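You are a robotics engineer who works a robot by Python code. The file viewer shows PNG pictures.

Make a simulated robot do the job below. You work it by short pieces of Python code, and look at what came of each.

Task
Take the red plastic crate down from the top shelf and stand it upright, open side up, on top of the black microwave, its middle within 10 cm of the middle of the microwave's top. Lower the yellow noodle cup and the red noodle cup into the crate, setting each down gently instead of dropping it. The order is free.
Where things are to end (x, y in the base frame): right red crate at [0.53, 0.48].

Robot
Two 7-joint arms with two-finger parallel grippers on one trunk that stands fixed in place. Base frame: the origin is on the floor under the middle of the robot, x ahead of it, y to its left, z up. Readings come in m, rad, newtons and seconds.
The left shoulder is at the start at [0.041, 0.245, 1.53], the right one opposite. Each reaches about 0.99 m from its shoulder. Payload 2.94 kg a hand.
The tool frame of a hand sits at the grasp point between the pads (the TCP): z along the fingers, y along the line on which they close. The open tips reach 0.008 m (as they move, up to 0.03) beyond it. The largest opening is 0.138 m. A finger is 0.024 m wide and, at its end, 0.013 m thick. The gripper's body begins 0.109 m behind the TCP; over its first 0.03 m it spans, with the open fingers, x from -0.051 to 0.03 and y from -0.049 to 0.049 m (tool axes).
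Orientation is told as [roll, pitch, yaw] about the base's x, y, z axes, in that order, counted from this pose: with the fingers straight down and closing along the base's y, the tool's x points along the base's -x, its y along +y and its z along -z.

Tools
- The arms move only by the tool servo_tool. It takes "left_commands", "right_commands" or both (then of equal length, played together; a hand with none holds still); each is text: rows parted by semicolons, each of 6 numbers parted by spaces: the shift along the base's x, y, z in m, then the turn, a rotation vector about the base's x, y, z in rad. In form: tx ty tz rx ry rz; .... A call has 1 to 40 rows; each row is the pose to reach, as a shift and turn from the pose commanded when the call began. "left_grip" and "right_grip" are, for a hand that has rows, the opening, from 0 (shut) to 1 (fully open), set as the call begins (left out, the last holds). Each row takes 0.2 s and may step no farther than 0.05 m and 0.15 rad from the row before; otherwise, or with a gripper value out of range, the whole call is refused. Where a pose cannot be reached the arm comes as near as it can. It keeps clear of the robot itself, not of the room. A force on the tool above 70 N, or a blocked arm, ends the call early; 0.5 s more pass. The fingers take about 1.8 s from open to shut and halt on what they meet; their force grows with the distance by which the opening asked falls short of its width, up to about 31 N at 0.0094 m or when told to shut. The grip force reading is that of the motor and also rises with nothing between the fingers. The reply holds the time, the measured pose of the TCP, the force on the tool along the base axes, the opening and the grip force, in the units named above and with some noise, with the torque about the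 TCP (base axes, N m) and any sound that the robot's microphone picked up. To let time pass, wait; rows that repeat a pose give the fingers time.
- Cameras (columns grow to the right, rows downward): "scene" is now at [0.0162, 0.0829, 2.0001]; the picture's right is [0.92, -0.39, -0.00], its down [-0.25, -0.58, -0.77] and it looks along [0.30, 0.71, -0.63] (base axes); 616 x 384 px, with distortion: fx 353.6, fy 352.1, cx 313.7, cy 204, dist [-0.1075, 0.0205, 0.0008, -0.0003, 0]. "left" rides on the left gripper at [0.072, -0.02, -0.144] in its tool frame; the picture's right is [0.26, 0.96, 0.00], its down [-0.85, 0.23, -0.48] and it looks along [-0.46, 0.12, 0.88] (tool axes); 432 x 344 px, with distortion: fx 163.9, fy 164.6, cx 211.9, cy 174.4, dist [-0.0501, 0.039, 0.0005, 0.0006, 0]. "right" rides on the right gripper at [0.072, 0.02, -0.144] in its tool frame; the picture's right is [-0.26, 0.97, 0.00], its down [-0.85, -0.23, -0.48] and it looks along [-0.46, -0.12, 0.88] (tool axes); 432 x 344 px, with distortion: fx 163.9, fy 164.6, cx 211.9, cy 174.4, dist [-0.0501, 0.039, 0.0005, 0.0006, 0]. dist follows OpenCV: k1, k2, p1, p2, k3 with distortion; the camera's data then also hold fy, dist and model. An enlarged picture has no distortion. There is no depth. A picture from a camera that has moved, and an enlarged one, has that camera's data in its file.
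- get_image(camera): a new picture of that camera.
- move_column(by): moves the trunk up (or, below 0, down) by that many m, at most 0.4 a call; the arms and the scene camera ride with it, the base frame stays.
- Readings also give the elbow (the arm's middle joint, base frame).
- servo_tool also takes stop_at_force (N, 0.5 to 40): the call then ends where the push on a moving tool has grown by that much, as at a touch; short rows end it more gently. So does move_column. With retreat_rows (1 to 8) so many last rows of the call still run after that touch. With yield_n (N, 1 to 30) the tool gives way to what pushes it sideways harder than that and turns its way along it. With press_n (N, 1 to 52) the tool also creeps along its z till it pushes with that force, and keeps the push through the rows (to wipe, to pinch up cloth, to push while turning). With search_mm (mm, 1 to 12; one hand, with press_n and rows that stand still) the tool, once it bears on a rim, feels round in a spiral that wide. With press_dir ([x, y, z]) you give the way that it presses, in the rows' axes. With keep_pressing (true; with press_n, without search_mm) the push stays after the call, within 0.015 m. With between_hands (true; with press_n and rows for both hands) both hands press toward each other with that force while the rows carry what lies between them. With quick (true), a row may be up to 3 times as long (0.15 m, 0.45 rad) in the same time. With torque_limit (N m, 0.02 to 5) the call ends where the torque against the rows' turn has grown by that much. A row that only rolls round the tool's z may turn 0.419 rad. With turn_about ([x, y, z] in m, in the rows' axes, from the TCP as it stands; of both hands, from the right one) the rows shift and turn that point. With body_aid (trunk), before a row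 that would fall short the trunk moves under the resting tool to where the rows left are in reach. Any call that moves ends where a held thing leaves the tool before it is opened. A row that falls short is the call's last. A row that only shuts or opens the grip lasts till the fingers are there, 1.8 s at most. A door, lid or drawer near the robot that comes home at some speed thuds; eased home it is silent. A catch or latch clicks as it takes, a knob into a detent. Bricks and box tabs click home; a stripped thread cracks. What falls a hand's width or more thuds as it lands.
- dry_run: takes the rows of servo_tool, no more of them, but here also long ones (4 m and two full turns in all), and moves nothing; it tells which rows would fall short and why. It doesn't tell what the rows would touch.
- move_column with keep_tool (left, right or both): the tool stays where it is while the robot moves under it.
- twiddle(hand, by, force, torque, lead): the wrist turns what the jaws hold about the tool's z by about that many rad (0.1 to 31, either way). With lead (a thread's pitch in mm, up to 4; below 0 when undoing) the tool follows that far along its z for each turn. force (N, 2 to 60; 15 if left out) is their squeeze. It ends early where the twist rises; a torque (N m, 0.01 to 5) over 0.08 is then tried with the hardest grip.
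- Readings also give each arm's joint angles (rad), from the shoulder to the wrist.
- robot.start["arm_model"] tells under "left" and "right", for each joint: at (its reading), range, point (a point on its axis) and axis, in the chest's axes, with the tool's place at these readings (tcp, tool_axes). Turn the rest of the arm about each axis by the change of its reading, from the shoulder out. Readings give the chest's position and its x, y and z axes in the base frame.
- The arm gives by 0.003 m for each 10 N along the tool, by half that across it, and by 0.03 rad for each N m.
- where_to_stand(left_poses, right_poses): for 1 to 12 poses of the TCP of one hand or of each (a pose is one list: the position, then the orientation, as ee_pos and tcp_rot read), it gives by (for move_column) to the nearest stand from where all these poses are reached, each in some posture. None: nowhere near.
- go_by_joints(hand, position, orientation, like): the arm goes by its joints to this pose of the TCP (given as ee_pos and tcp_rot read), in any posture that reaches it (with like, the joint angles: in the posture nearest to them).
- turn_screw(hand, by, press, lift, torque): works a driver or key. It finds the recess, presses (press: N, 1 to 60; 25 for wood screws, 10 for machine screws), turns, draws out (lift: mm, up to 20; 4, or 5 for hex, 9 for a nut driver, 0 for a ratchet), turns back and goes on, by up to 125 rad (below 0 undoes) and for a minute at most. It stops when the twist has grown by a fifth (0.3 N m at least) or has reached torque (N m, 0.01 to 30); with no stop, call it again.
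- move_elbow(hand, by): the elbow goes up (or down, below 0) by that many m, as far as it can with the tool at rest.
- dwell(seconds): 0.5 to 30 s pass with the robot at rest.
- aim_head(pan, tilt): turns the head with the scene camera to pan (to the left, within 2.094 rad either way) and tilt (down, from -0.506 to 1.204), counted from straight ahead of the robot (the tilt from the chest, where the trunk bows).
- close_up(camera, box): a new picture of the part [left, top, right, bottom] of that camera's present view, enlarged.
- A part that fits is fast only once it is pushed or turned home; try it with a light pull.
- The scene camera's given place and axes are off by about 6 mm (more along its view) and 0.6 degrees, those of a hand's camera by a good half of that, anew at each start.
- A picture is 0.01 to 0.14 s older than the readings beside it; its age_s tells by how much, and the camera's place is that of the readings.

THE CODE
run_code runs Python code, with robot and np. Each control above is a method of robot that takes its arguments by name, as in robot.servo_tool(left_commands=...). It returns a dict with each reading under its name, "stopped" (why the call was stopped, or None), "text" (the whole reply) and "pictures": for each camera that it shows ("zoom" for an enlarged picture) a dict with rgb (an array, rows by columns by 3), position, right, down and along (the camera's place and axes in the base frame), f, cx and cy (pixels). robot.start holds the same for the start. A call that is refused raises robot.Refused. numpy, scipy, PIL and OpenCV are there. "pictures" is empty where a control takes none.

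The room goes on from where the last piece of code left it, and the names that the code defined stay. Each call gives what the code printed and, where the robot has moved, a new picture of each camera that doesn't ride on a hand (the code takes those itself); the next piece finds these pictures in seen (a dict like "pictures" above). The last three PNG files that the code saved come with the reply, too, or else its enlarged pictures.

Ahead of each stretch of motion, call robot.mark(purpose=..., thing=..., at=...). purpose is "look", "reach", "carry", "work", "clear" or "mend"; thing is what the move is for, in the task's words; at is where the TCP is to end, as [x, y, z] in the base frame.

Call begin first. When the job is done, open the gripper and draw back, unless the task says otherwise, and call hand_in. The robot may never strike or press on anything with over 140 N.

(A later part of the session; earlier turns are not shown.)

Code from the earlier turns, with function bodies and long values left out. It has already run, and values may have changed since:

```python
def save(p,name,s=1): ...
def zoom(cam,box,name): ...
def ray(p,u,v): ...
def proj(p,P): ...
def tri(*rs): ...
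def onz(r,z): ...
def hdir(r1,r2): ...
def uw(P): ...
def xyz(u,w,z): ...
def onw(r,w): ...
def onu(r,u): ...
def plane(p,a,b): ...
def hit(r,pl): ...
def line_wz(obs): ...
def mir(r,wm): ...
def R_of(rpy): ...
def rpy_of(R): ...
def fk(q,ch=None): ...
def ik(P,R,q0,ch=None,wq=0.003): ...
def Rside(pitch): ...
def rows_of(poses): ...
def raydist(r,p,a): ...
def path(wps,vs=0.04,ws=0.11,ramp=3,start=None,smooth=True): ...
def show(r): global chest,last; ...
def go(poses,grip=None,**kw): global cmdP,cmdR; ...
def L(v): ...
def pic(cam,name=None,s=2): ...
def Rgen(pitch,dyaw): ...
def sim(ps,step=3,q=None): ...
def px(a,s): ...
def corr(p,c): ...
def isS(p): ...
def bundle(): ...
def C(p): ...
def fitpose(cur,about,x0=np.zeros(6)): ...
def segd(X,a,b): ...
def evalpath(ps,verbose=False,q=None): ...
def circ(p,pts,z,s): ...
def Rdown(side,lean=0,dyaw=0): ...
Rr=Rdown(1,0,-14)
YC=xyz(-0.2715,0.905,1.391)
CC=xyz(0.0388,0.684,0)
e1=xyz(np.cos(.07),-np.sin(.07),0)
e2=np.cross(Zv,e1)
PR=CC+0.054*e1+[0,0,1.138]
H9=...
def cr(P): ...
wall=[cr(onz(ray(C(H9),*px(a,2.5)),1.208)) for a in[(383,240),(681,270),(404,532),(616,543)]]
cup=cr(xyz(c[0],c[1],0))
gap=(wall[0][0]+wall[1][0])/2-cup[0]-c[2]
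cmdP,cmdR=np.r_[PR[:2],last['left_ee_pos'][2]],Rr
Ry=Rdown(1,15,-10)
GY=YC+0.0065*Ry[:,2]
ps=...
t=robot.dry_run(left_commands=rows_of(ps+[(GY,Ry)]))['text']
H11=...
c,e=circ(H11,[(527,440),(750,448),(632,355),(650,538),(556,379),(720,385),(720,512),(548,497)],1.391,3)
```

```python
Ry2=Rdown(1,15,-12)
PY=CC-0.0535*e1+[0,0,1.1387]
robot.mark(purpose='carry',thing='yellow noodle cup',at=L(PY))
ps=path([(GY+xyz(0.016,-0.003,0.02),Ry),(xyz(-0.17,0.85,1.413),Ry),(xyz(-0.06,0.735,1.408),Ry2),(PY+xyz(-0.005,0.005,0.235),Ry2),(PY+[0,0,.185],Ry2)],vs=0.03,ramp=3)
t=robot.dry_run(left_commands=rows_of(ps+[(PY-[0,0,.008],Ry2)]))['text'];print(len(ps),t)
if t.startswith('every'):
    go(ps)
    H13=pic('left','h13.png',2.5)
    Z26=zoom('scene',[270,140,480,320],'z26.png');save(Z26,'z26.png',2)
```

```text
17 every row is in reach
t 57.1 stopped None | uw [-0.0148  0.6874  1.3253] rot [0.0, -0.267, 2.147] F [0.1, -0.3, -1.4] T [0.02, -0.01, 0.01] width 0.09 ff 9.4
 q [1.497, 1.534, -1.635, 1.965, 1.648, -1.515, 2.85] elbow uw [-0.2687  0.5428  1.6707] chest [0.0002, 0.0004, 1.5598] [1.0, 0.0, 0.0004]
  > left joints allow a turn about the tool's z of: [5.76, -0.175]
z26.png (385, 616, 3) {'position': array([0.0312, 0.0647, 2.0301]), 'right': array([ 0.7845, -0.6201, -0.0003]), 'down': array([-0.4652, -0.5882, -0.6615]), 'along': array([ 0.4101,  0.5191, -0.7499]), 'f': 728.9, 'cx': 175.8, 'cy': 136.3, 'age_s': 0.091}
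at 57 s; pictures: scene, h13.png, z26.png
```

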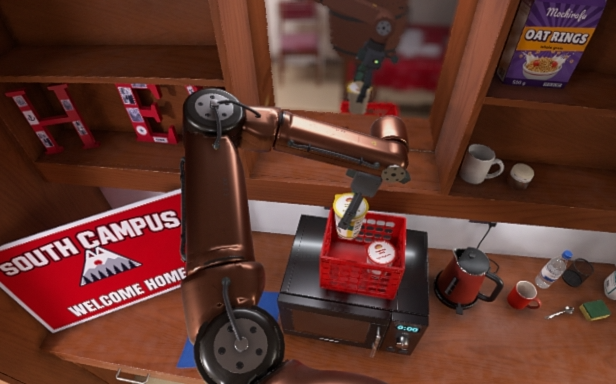

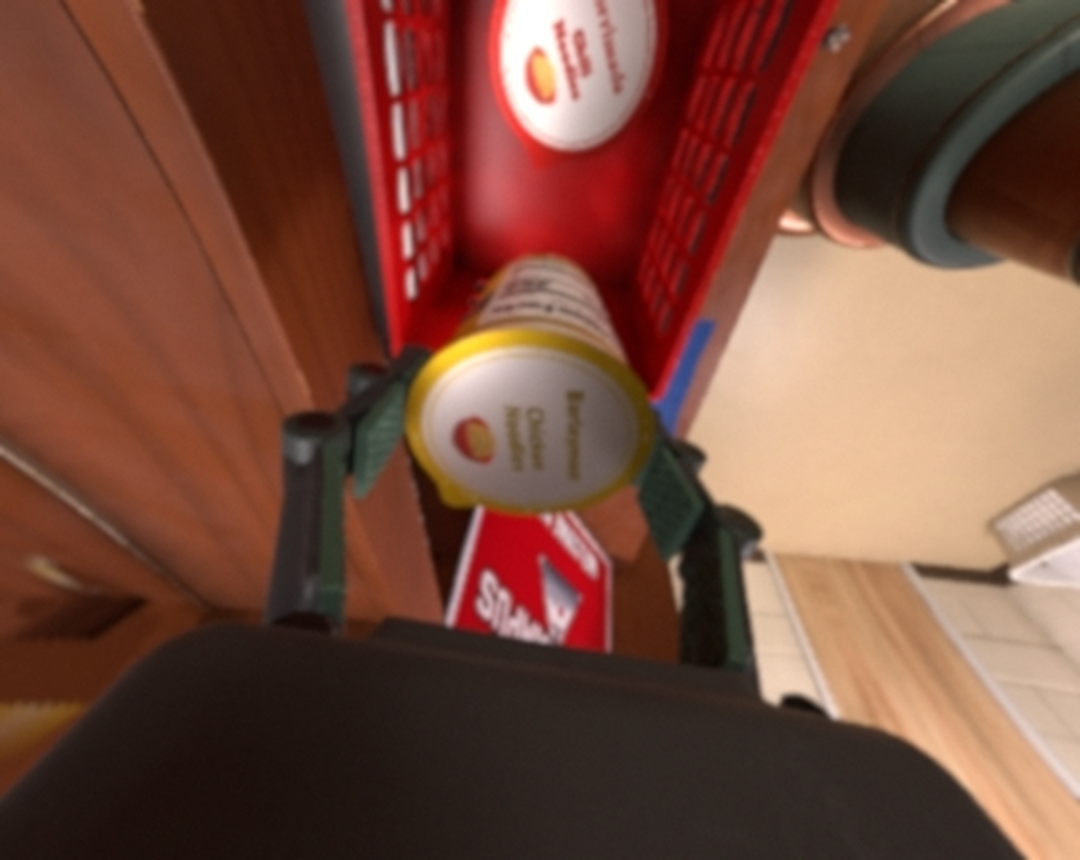

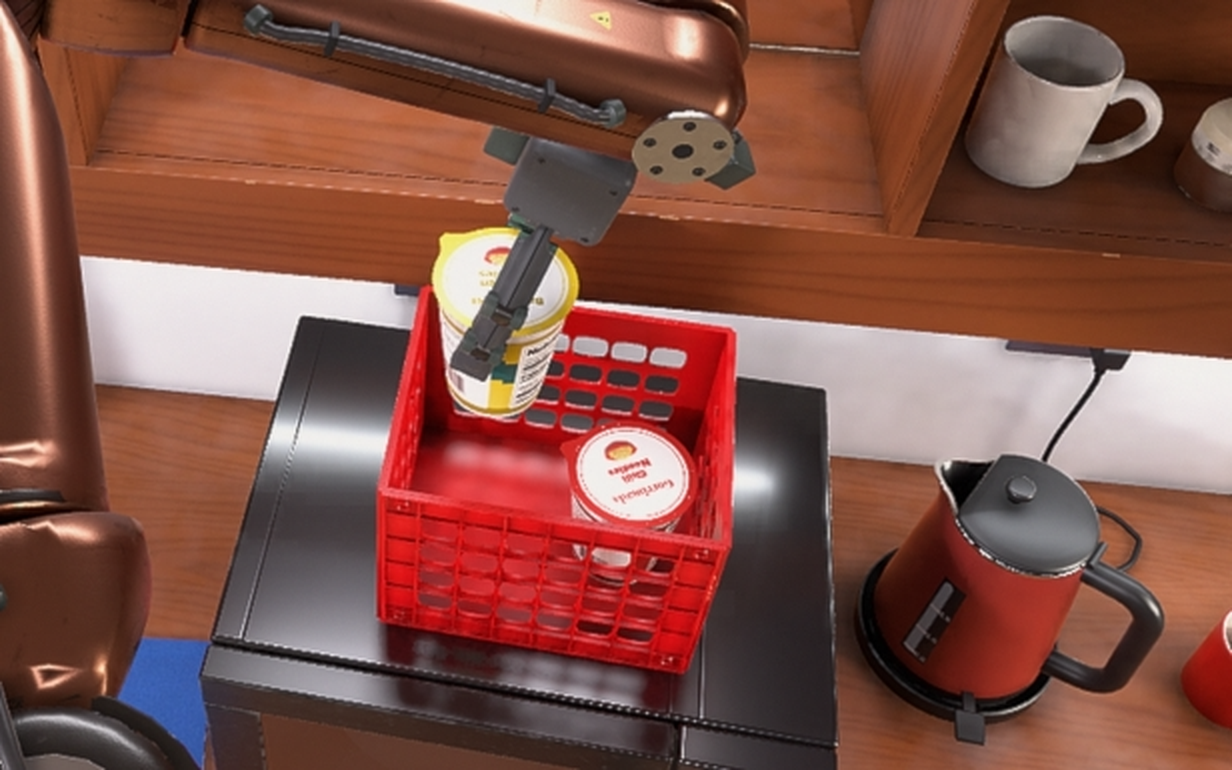

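```python
c,e=circ(H13,[(405,420),(657,432),(530,328),(545,513),(440,355),(620,365),(620,488)],last['left_ee_pos'][2]+.006,2.5);cup=cr(xyz(c[0],c[1],0));print(cup,c[2],e)
if abs(cup[0]+0.052)<0.005 and abs(cup[1])<0.008:
    r=go(path([(PY+[0,0,.008],Ry2)],vs=0.026,ramp=3))
    if not r['stopped']:
        r=go([(PY+[0,0,z],Ry2) for z in np.arange(0.0055,-0.0121,-0.0025)],stop_at_force=2)
    H14=pic('left','h14.png',2.5)
    Z27=zoom('scene',[290,190,460,330],'z27.png');save(Z27,'z27.png',2)
```

```text
[-0.05   0.003  0.   ] 0.04579719454108594 0.0011494555660663056
t 59.6 stopped None | uw [-0.0142  0.6865  1.147 ] rot [-0.002, -0.267, 2.147] F [0.4, -0.1, -0.5] T [0.0, 0.01, 0.01] width 0.09 ff 9.2
 q [1.229, 1.351, -1.74, 1.845, 1.429, -1.218, 2.937] elbow uw [-0.2282  0.5686  1.5928] chest [0.0002, 0.0005, 1.5594] [1.0, 0.0, 0.0003]
  > left joints allow a turn about the tool's z of: [5.934, 0.0]
t 61.2 stopped stopped in row 6 (left hand): the force on the tool changed by as much as was asked; the commanded pose now lies on the row's line, as far along as the tool got | uw [-0.0148  0.6876  1.1385] rot [0.0, -0.267, 2.147] F [0.5, -0.6, -1.1] T [0.01, -0.01, -0.01] width 0.09 ff 9.3
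 q [1.213, 1.34, -1.74, 1.833, 1.421, -1.206, 2.937] elbow uw [-0.2275  0.567   1.5875] chest [0.0003, 0.0008, 1.5594] [1.0, 0.0, 0.0003]
  > left joints allow a turn about the tool's z of: [5.934, 0.0]
  > stopped in row 6 (left hand): the force on the tool changed by as much as was asked; the commanded pose now lies on the row's line, as far along as the tool got
z27.png (385, 616, 3) {'position': array([0.0313, 0.0652, 2.0297]), 'right': array([ 0.7845, -0.6202, -0.0002]), 'down': array([-0.4653, -0.5883, -0.6614]), 'along': array([ 0.4101,  0.5189, -0.7501]), 'f': 939.2, 'cx': 139.0, 'cy': 38.1, 'age_s': 0.091}
at 61 s; pictures: scene, h14.png, z27.png
```

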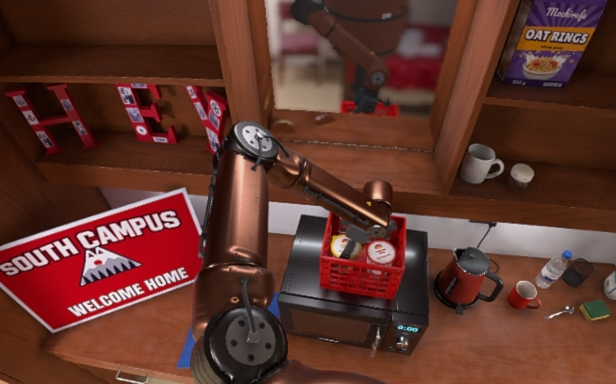

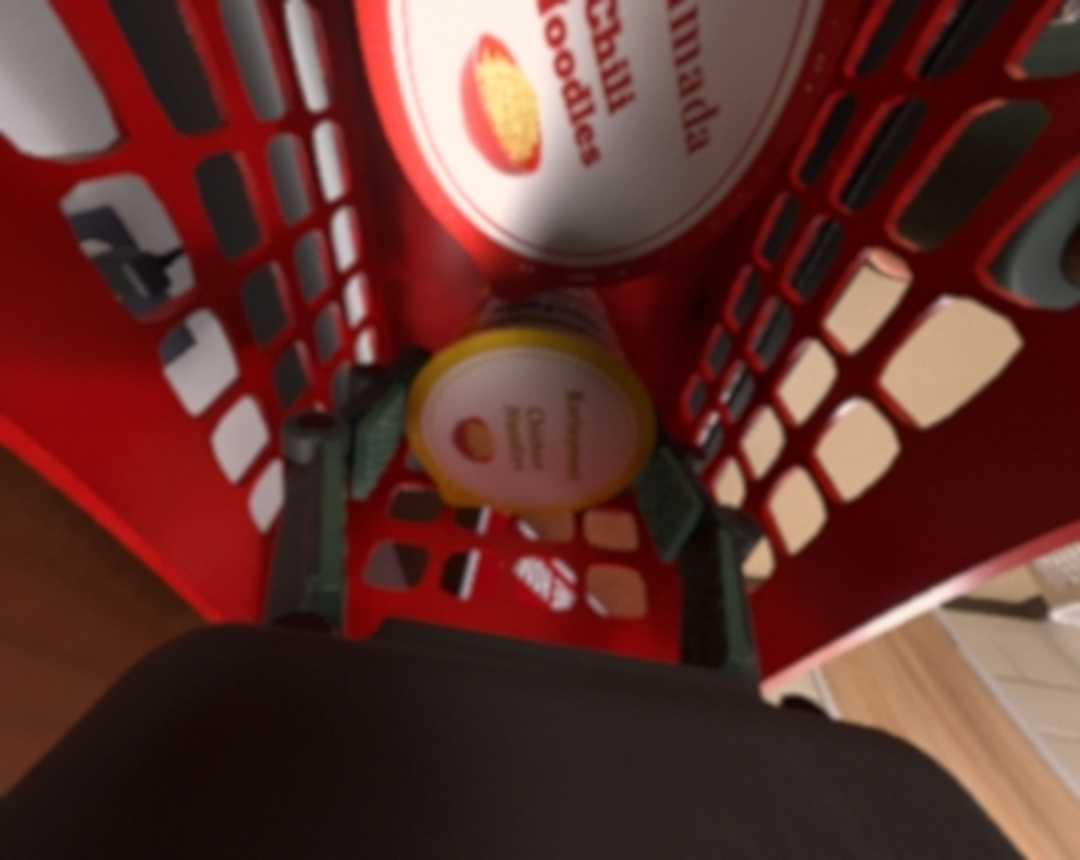

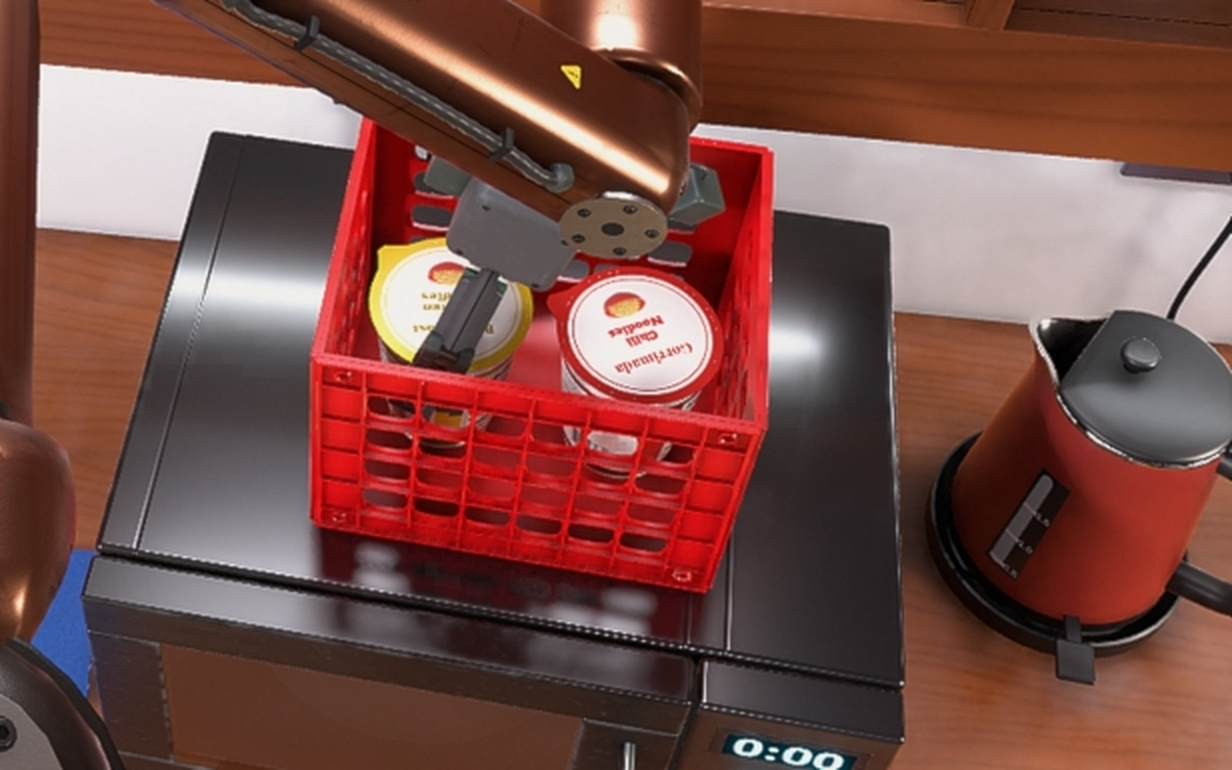

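```python
cmdP,cmdR=np.r_[PY[:2],last['left_ee_pos'][2]],Ry2
END=xyz(0.03,0.655,1.38)
robot.mark(purpose='clear',thing='yellow noodle cup',at=L(END))
go([(cmdP-[0,0,.0007],cmdR)],grip=0.8)
ps=path([(PY+xyz(0.02,-0.003,.125),Ry2),(END,Rdown(1,12,-20))],vs=0.035,ramp=3)
t=robot.dry_run(left_commands=rows_of(ps))['text'];print(t)
if last['left_gripper_width']>0.1 and t.startswith('every'): go(ps)
Z28=zoom('scene',[290,190,460,330],'z28.png');save(Z28,'z28.png',2)
S5=pic('scene','s5.png',2.5)
H15=pic('left','h15.png',2.5)
```

```text
t 62.0 stopped None | uw [-0.0145  0.6877  1.1384] rot [-0.001, -0.267, 2.151] F [0.0, -0.5, -0.4] T [0.0, -0.01, -0.02] width 0.1101 ff 0.0
 q [1.211, 1.339, -1.74, 1.829, 1.421, -1.206, 2.937] elbow uw [-0.2275  0.567   1.5875] chest [-0.0001, 0.0004, 1.5594] [1.0, 0.0, 0.0005]
  > left joints allow a turn about the tool's z of: [5.934, 0.0]
every row is in reach
t 64.7 stopped None | uw [0.0313 0.6551 1.38  ] rot [0.002, -0.213, 2.005] F [-0.4, 0.2, -0.8] T [0.0, 0.0, 0.02] width 0.1105 ff 0.1
 q [1.56, 1.522, -1.522, 2.028, 1.724, -1.593, 2.803] elbow uw [-0.2617  0.5447  1.6815] chest [-0.0004, 0.0006, 1.5583] [1.0, 0.0, 0.0004]
  > left joints allow a turn about the tool's z of: [5.76, -0.175]
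z28.png (385, 616, 3) {'position': array([0.0309, 0.0644, 2.0284]), 'right': array([ 0.7845, -0.6202, -0.0003]), 'down': array([-0.4651, -0.5881, -0.6617]), 'along': array([ 0.4102,  0.5192, -0.7498]), 'f': 939.2, 'cx': 139.0, 'cy': 38.1, 'age_s': 0.089}
at 65 s; pictures: scene, z28.png, s5.png, h15.png
```

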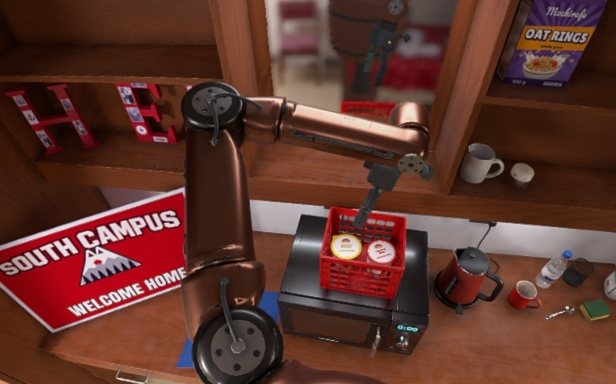

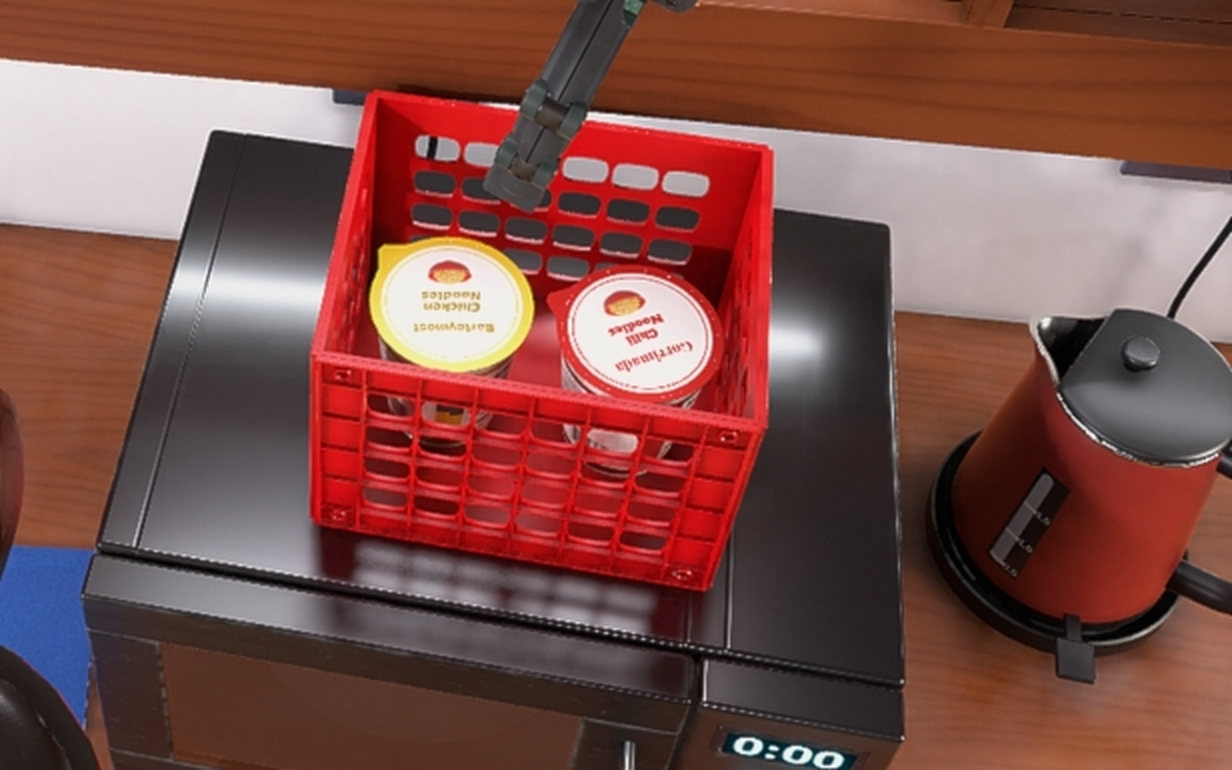

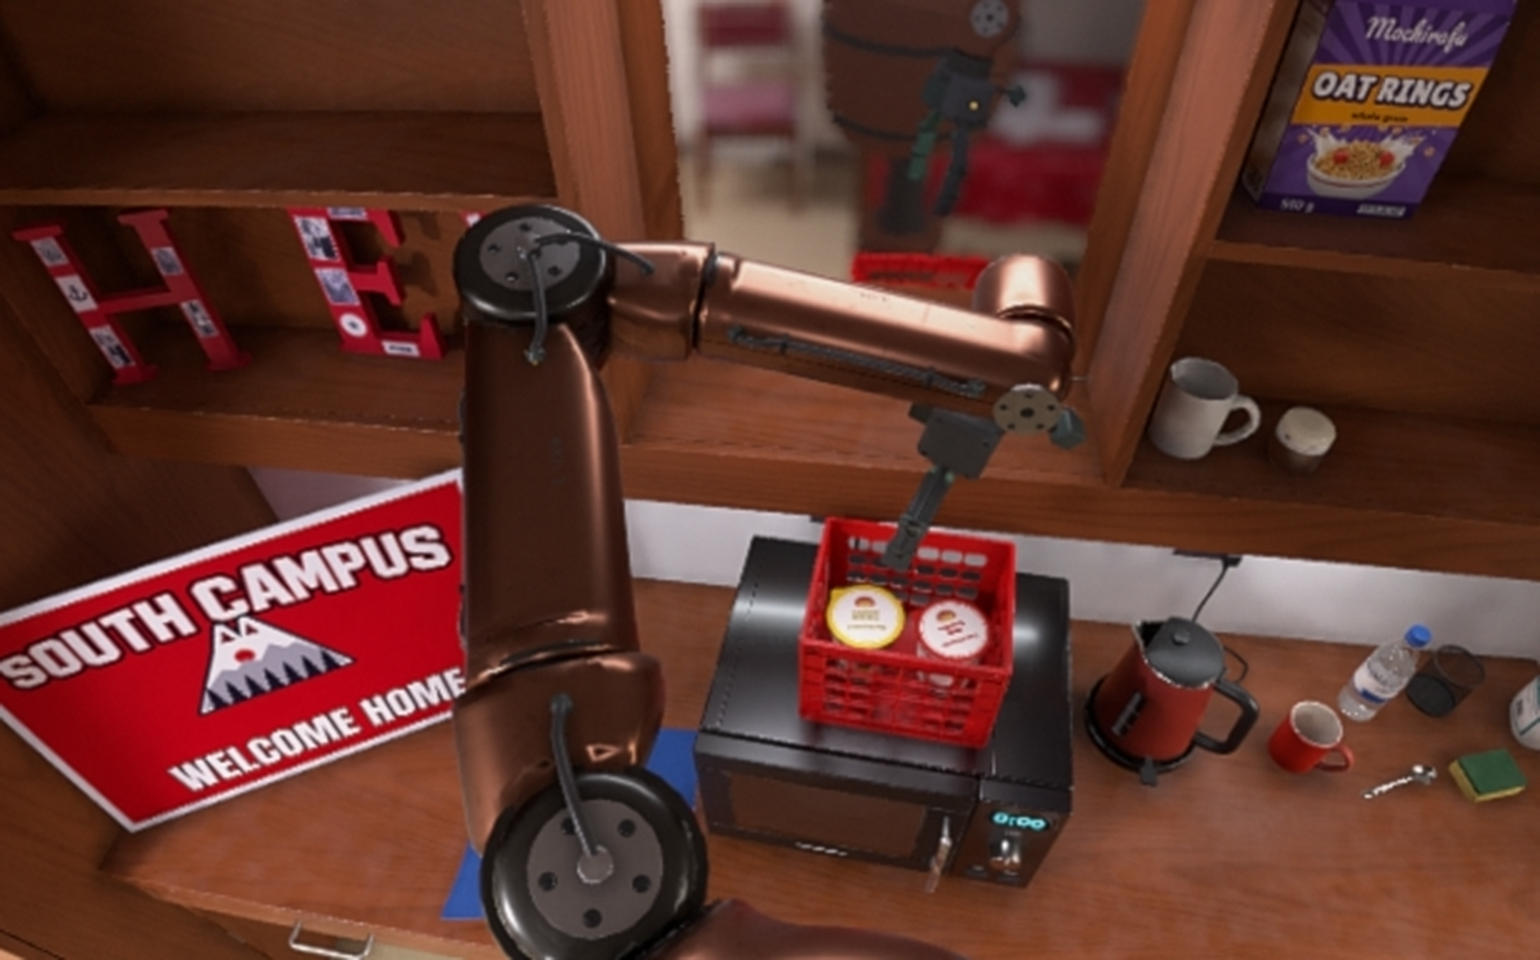

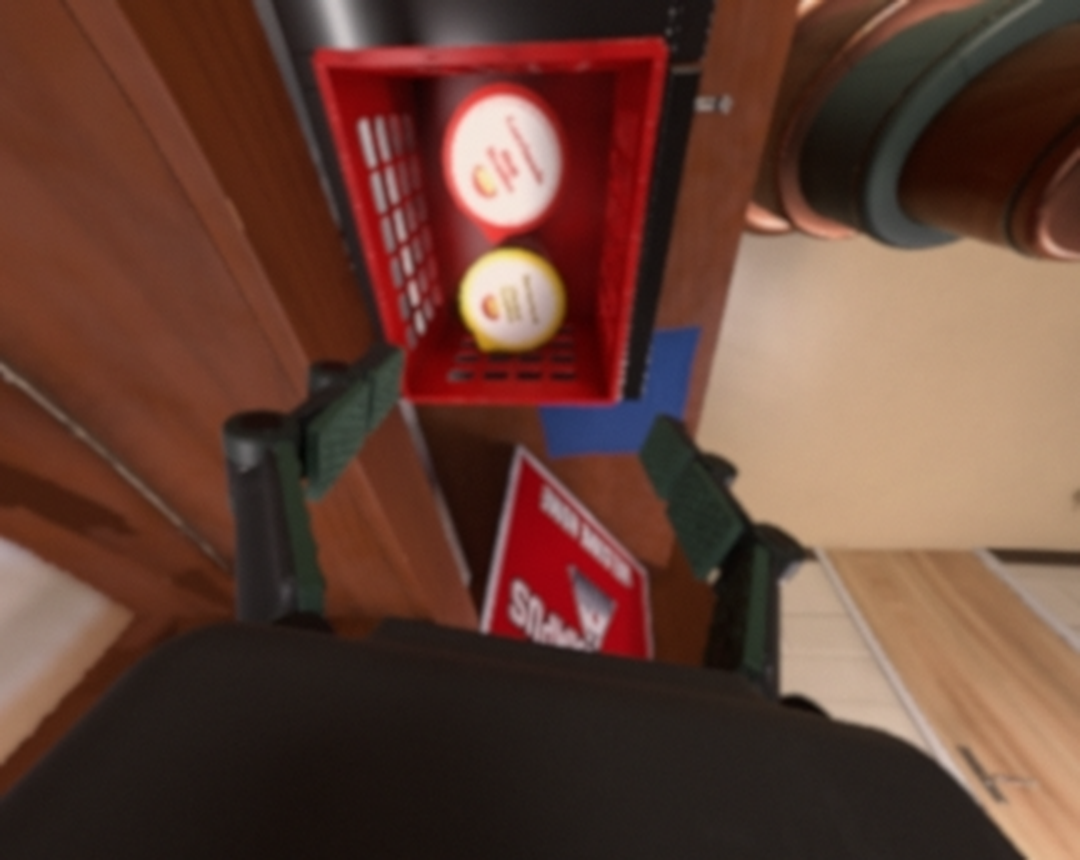

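Request:
hand_in()

```text
Handed in.
```

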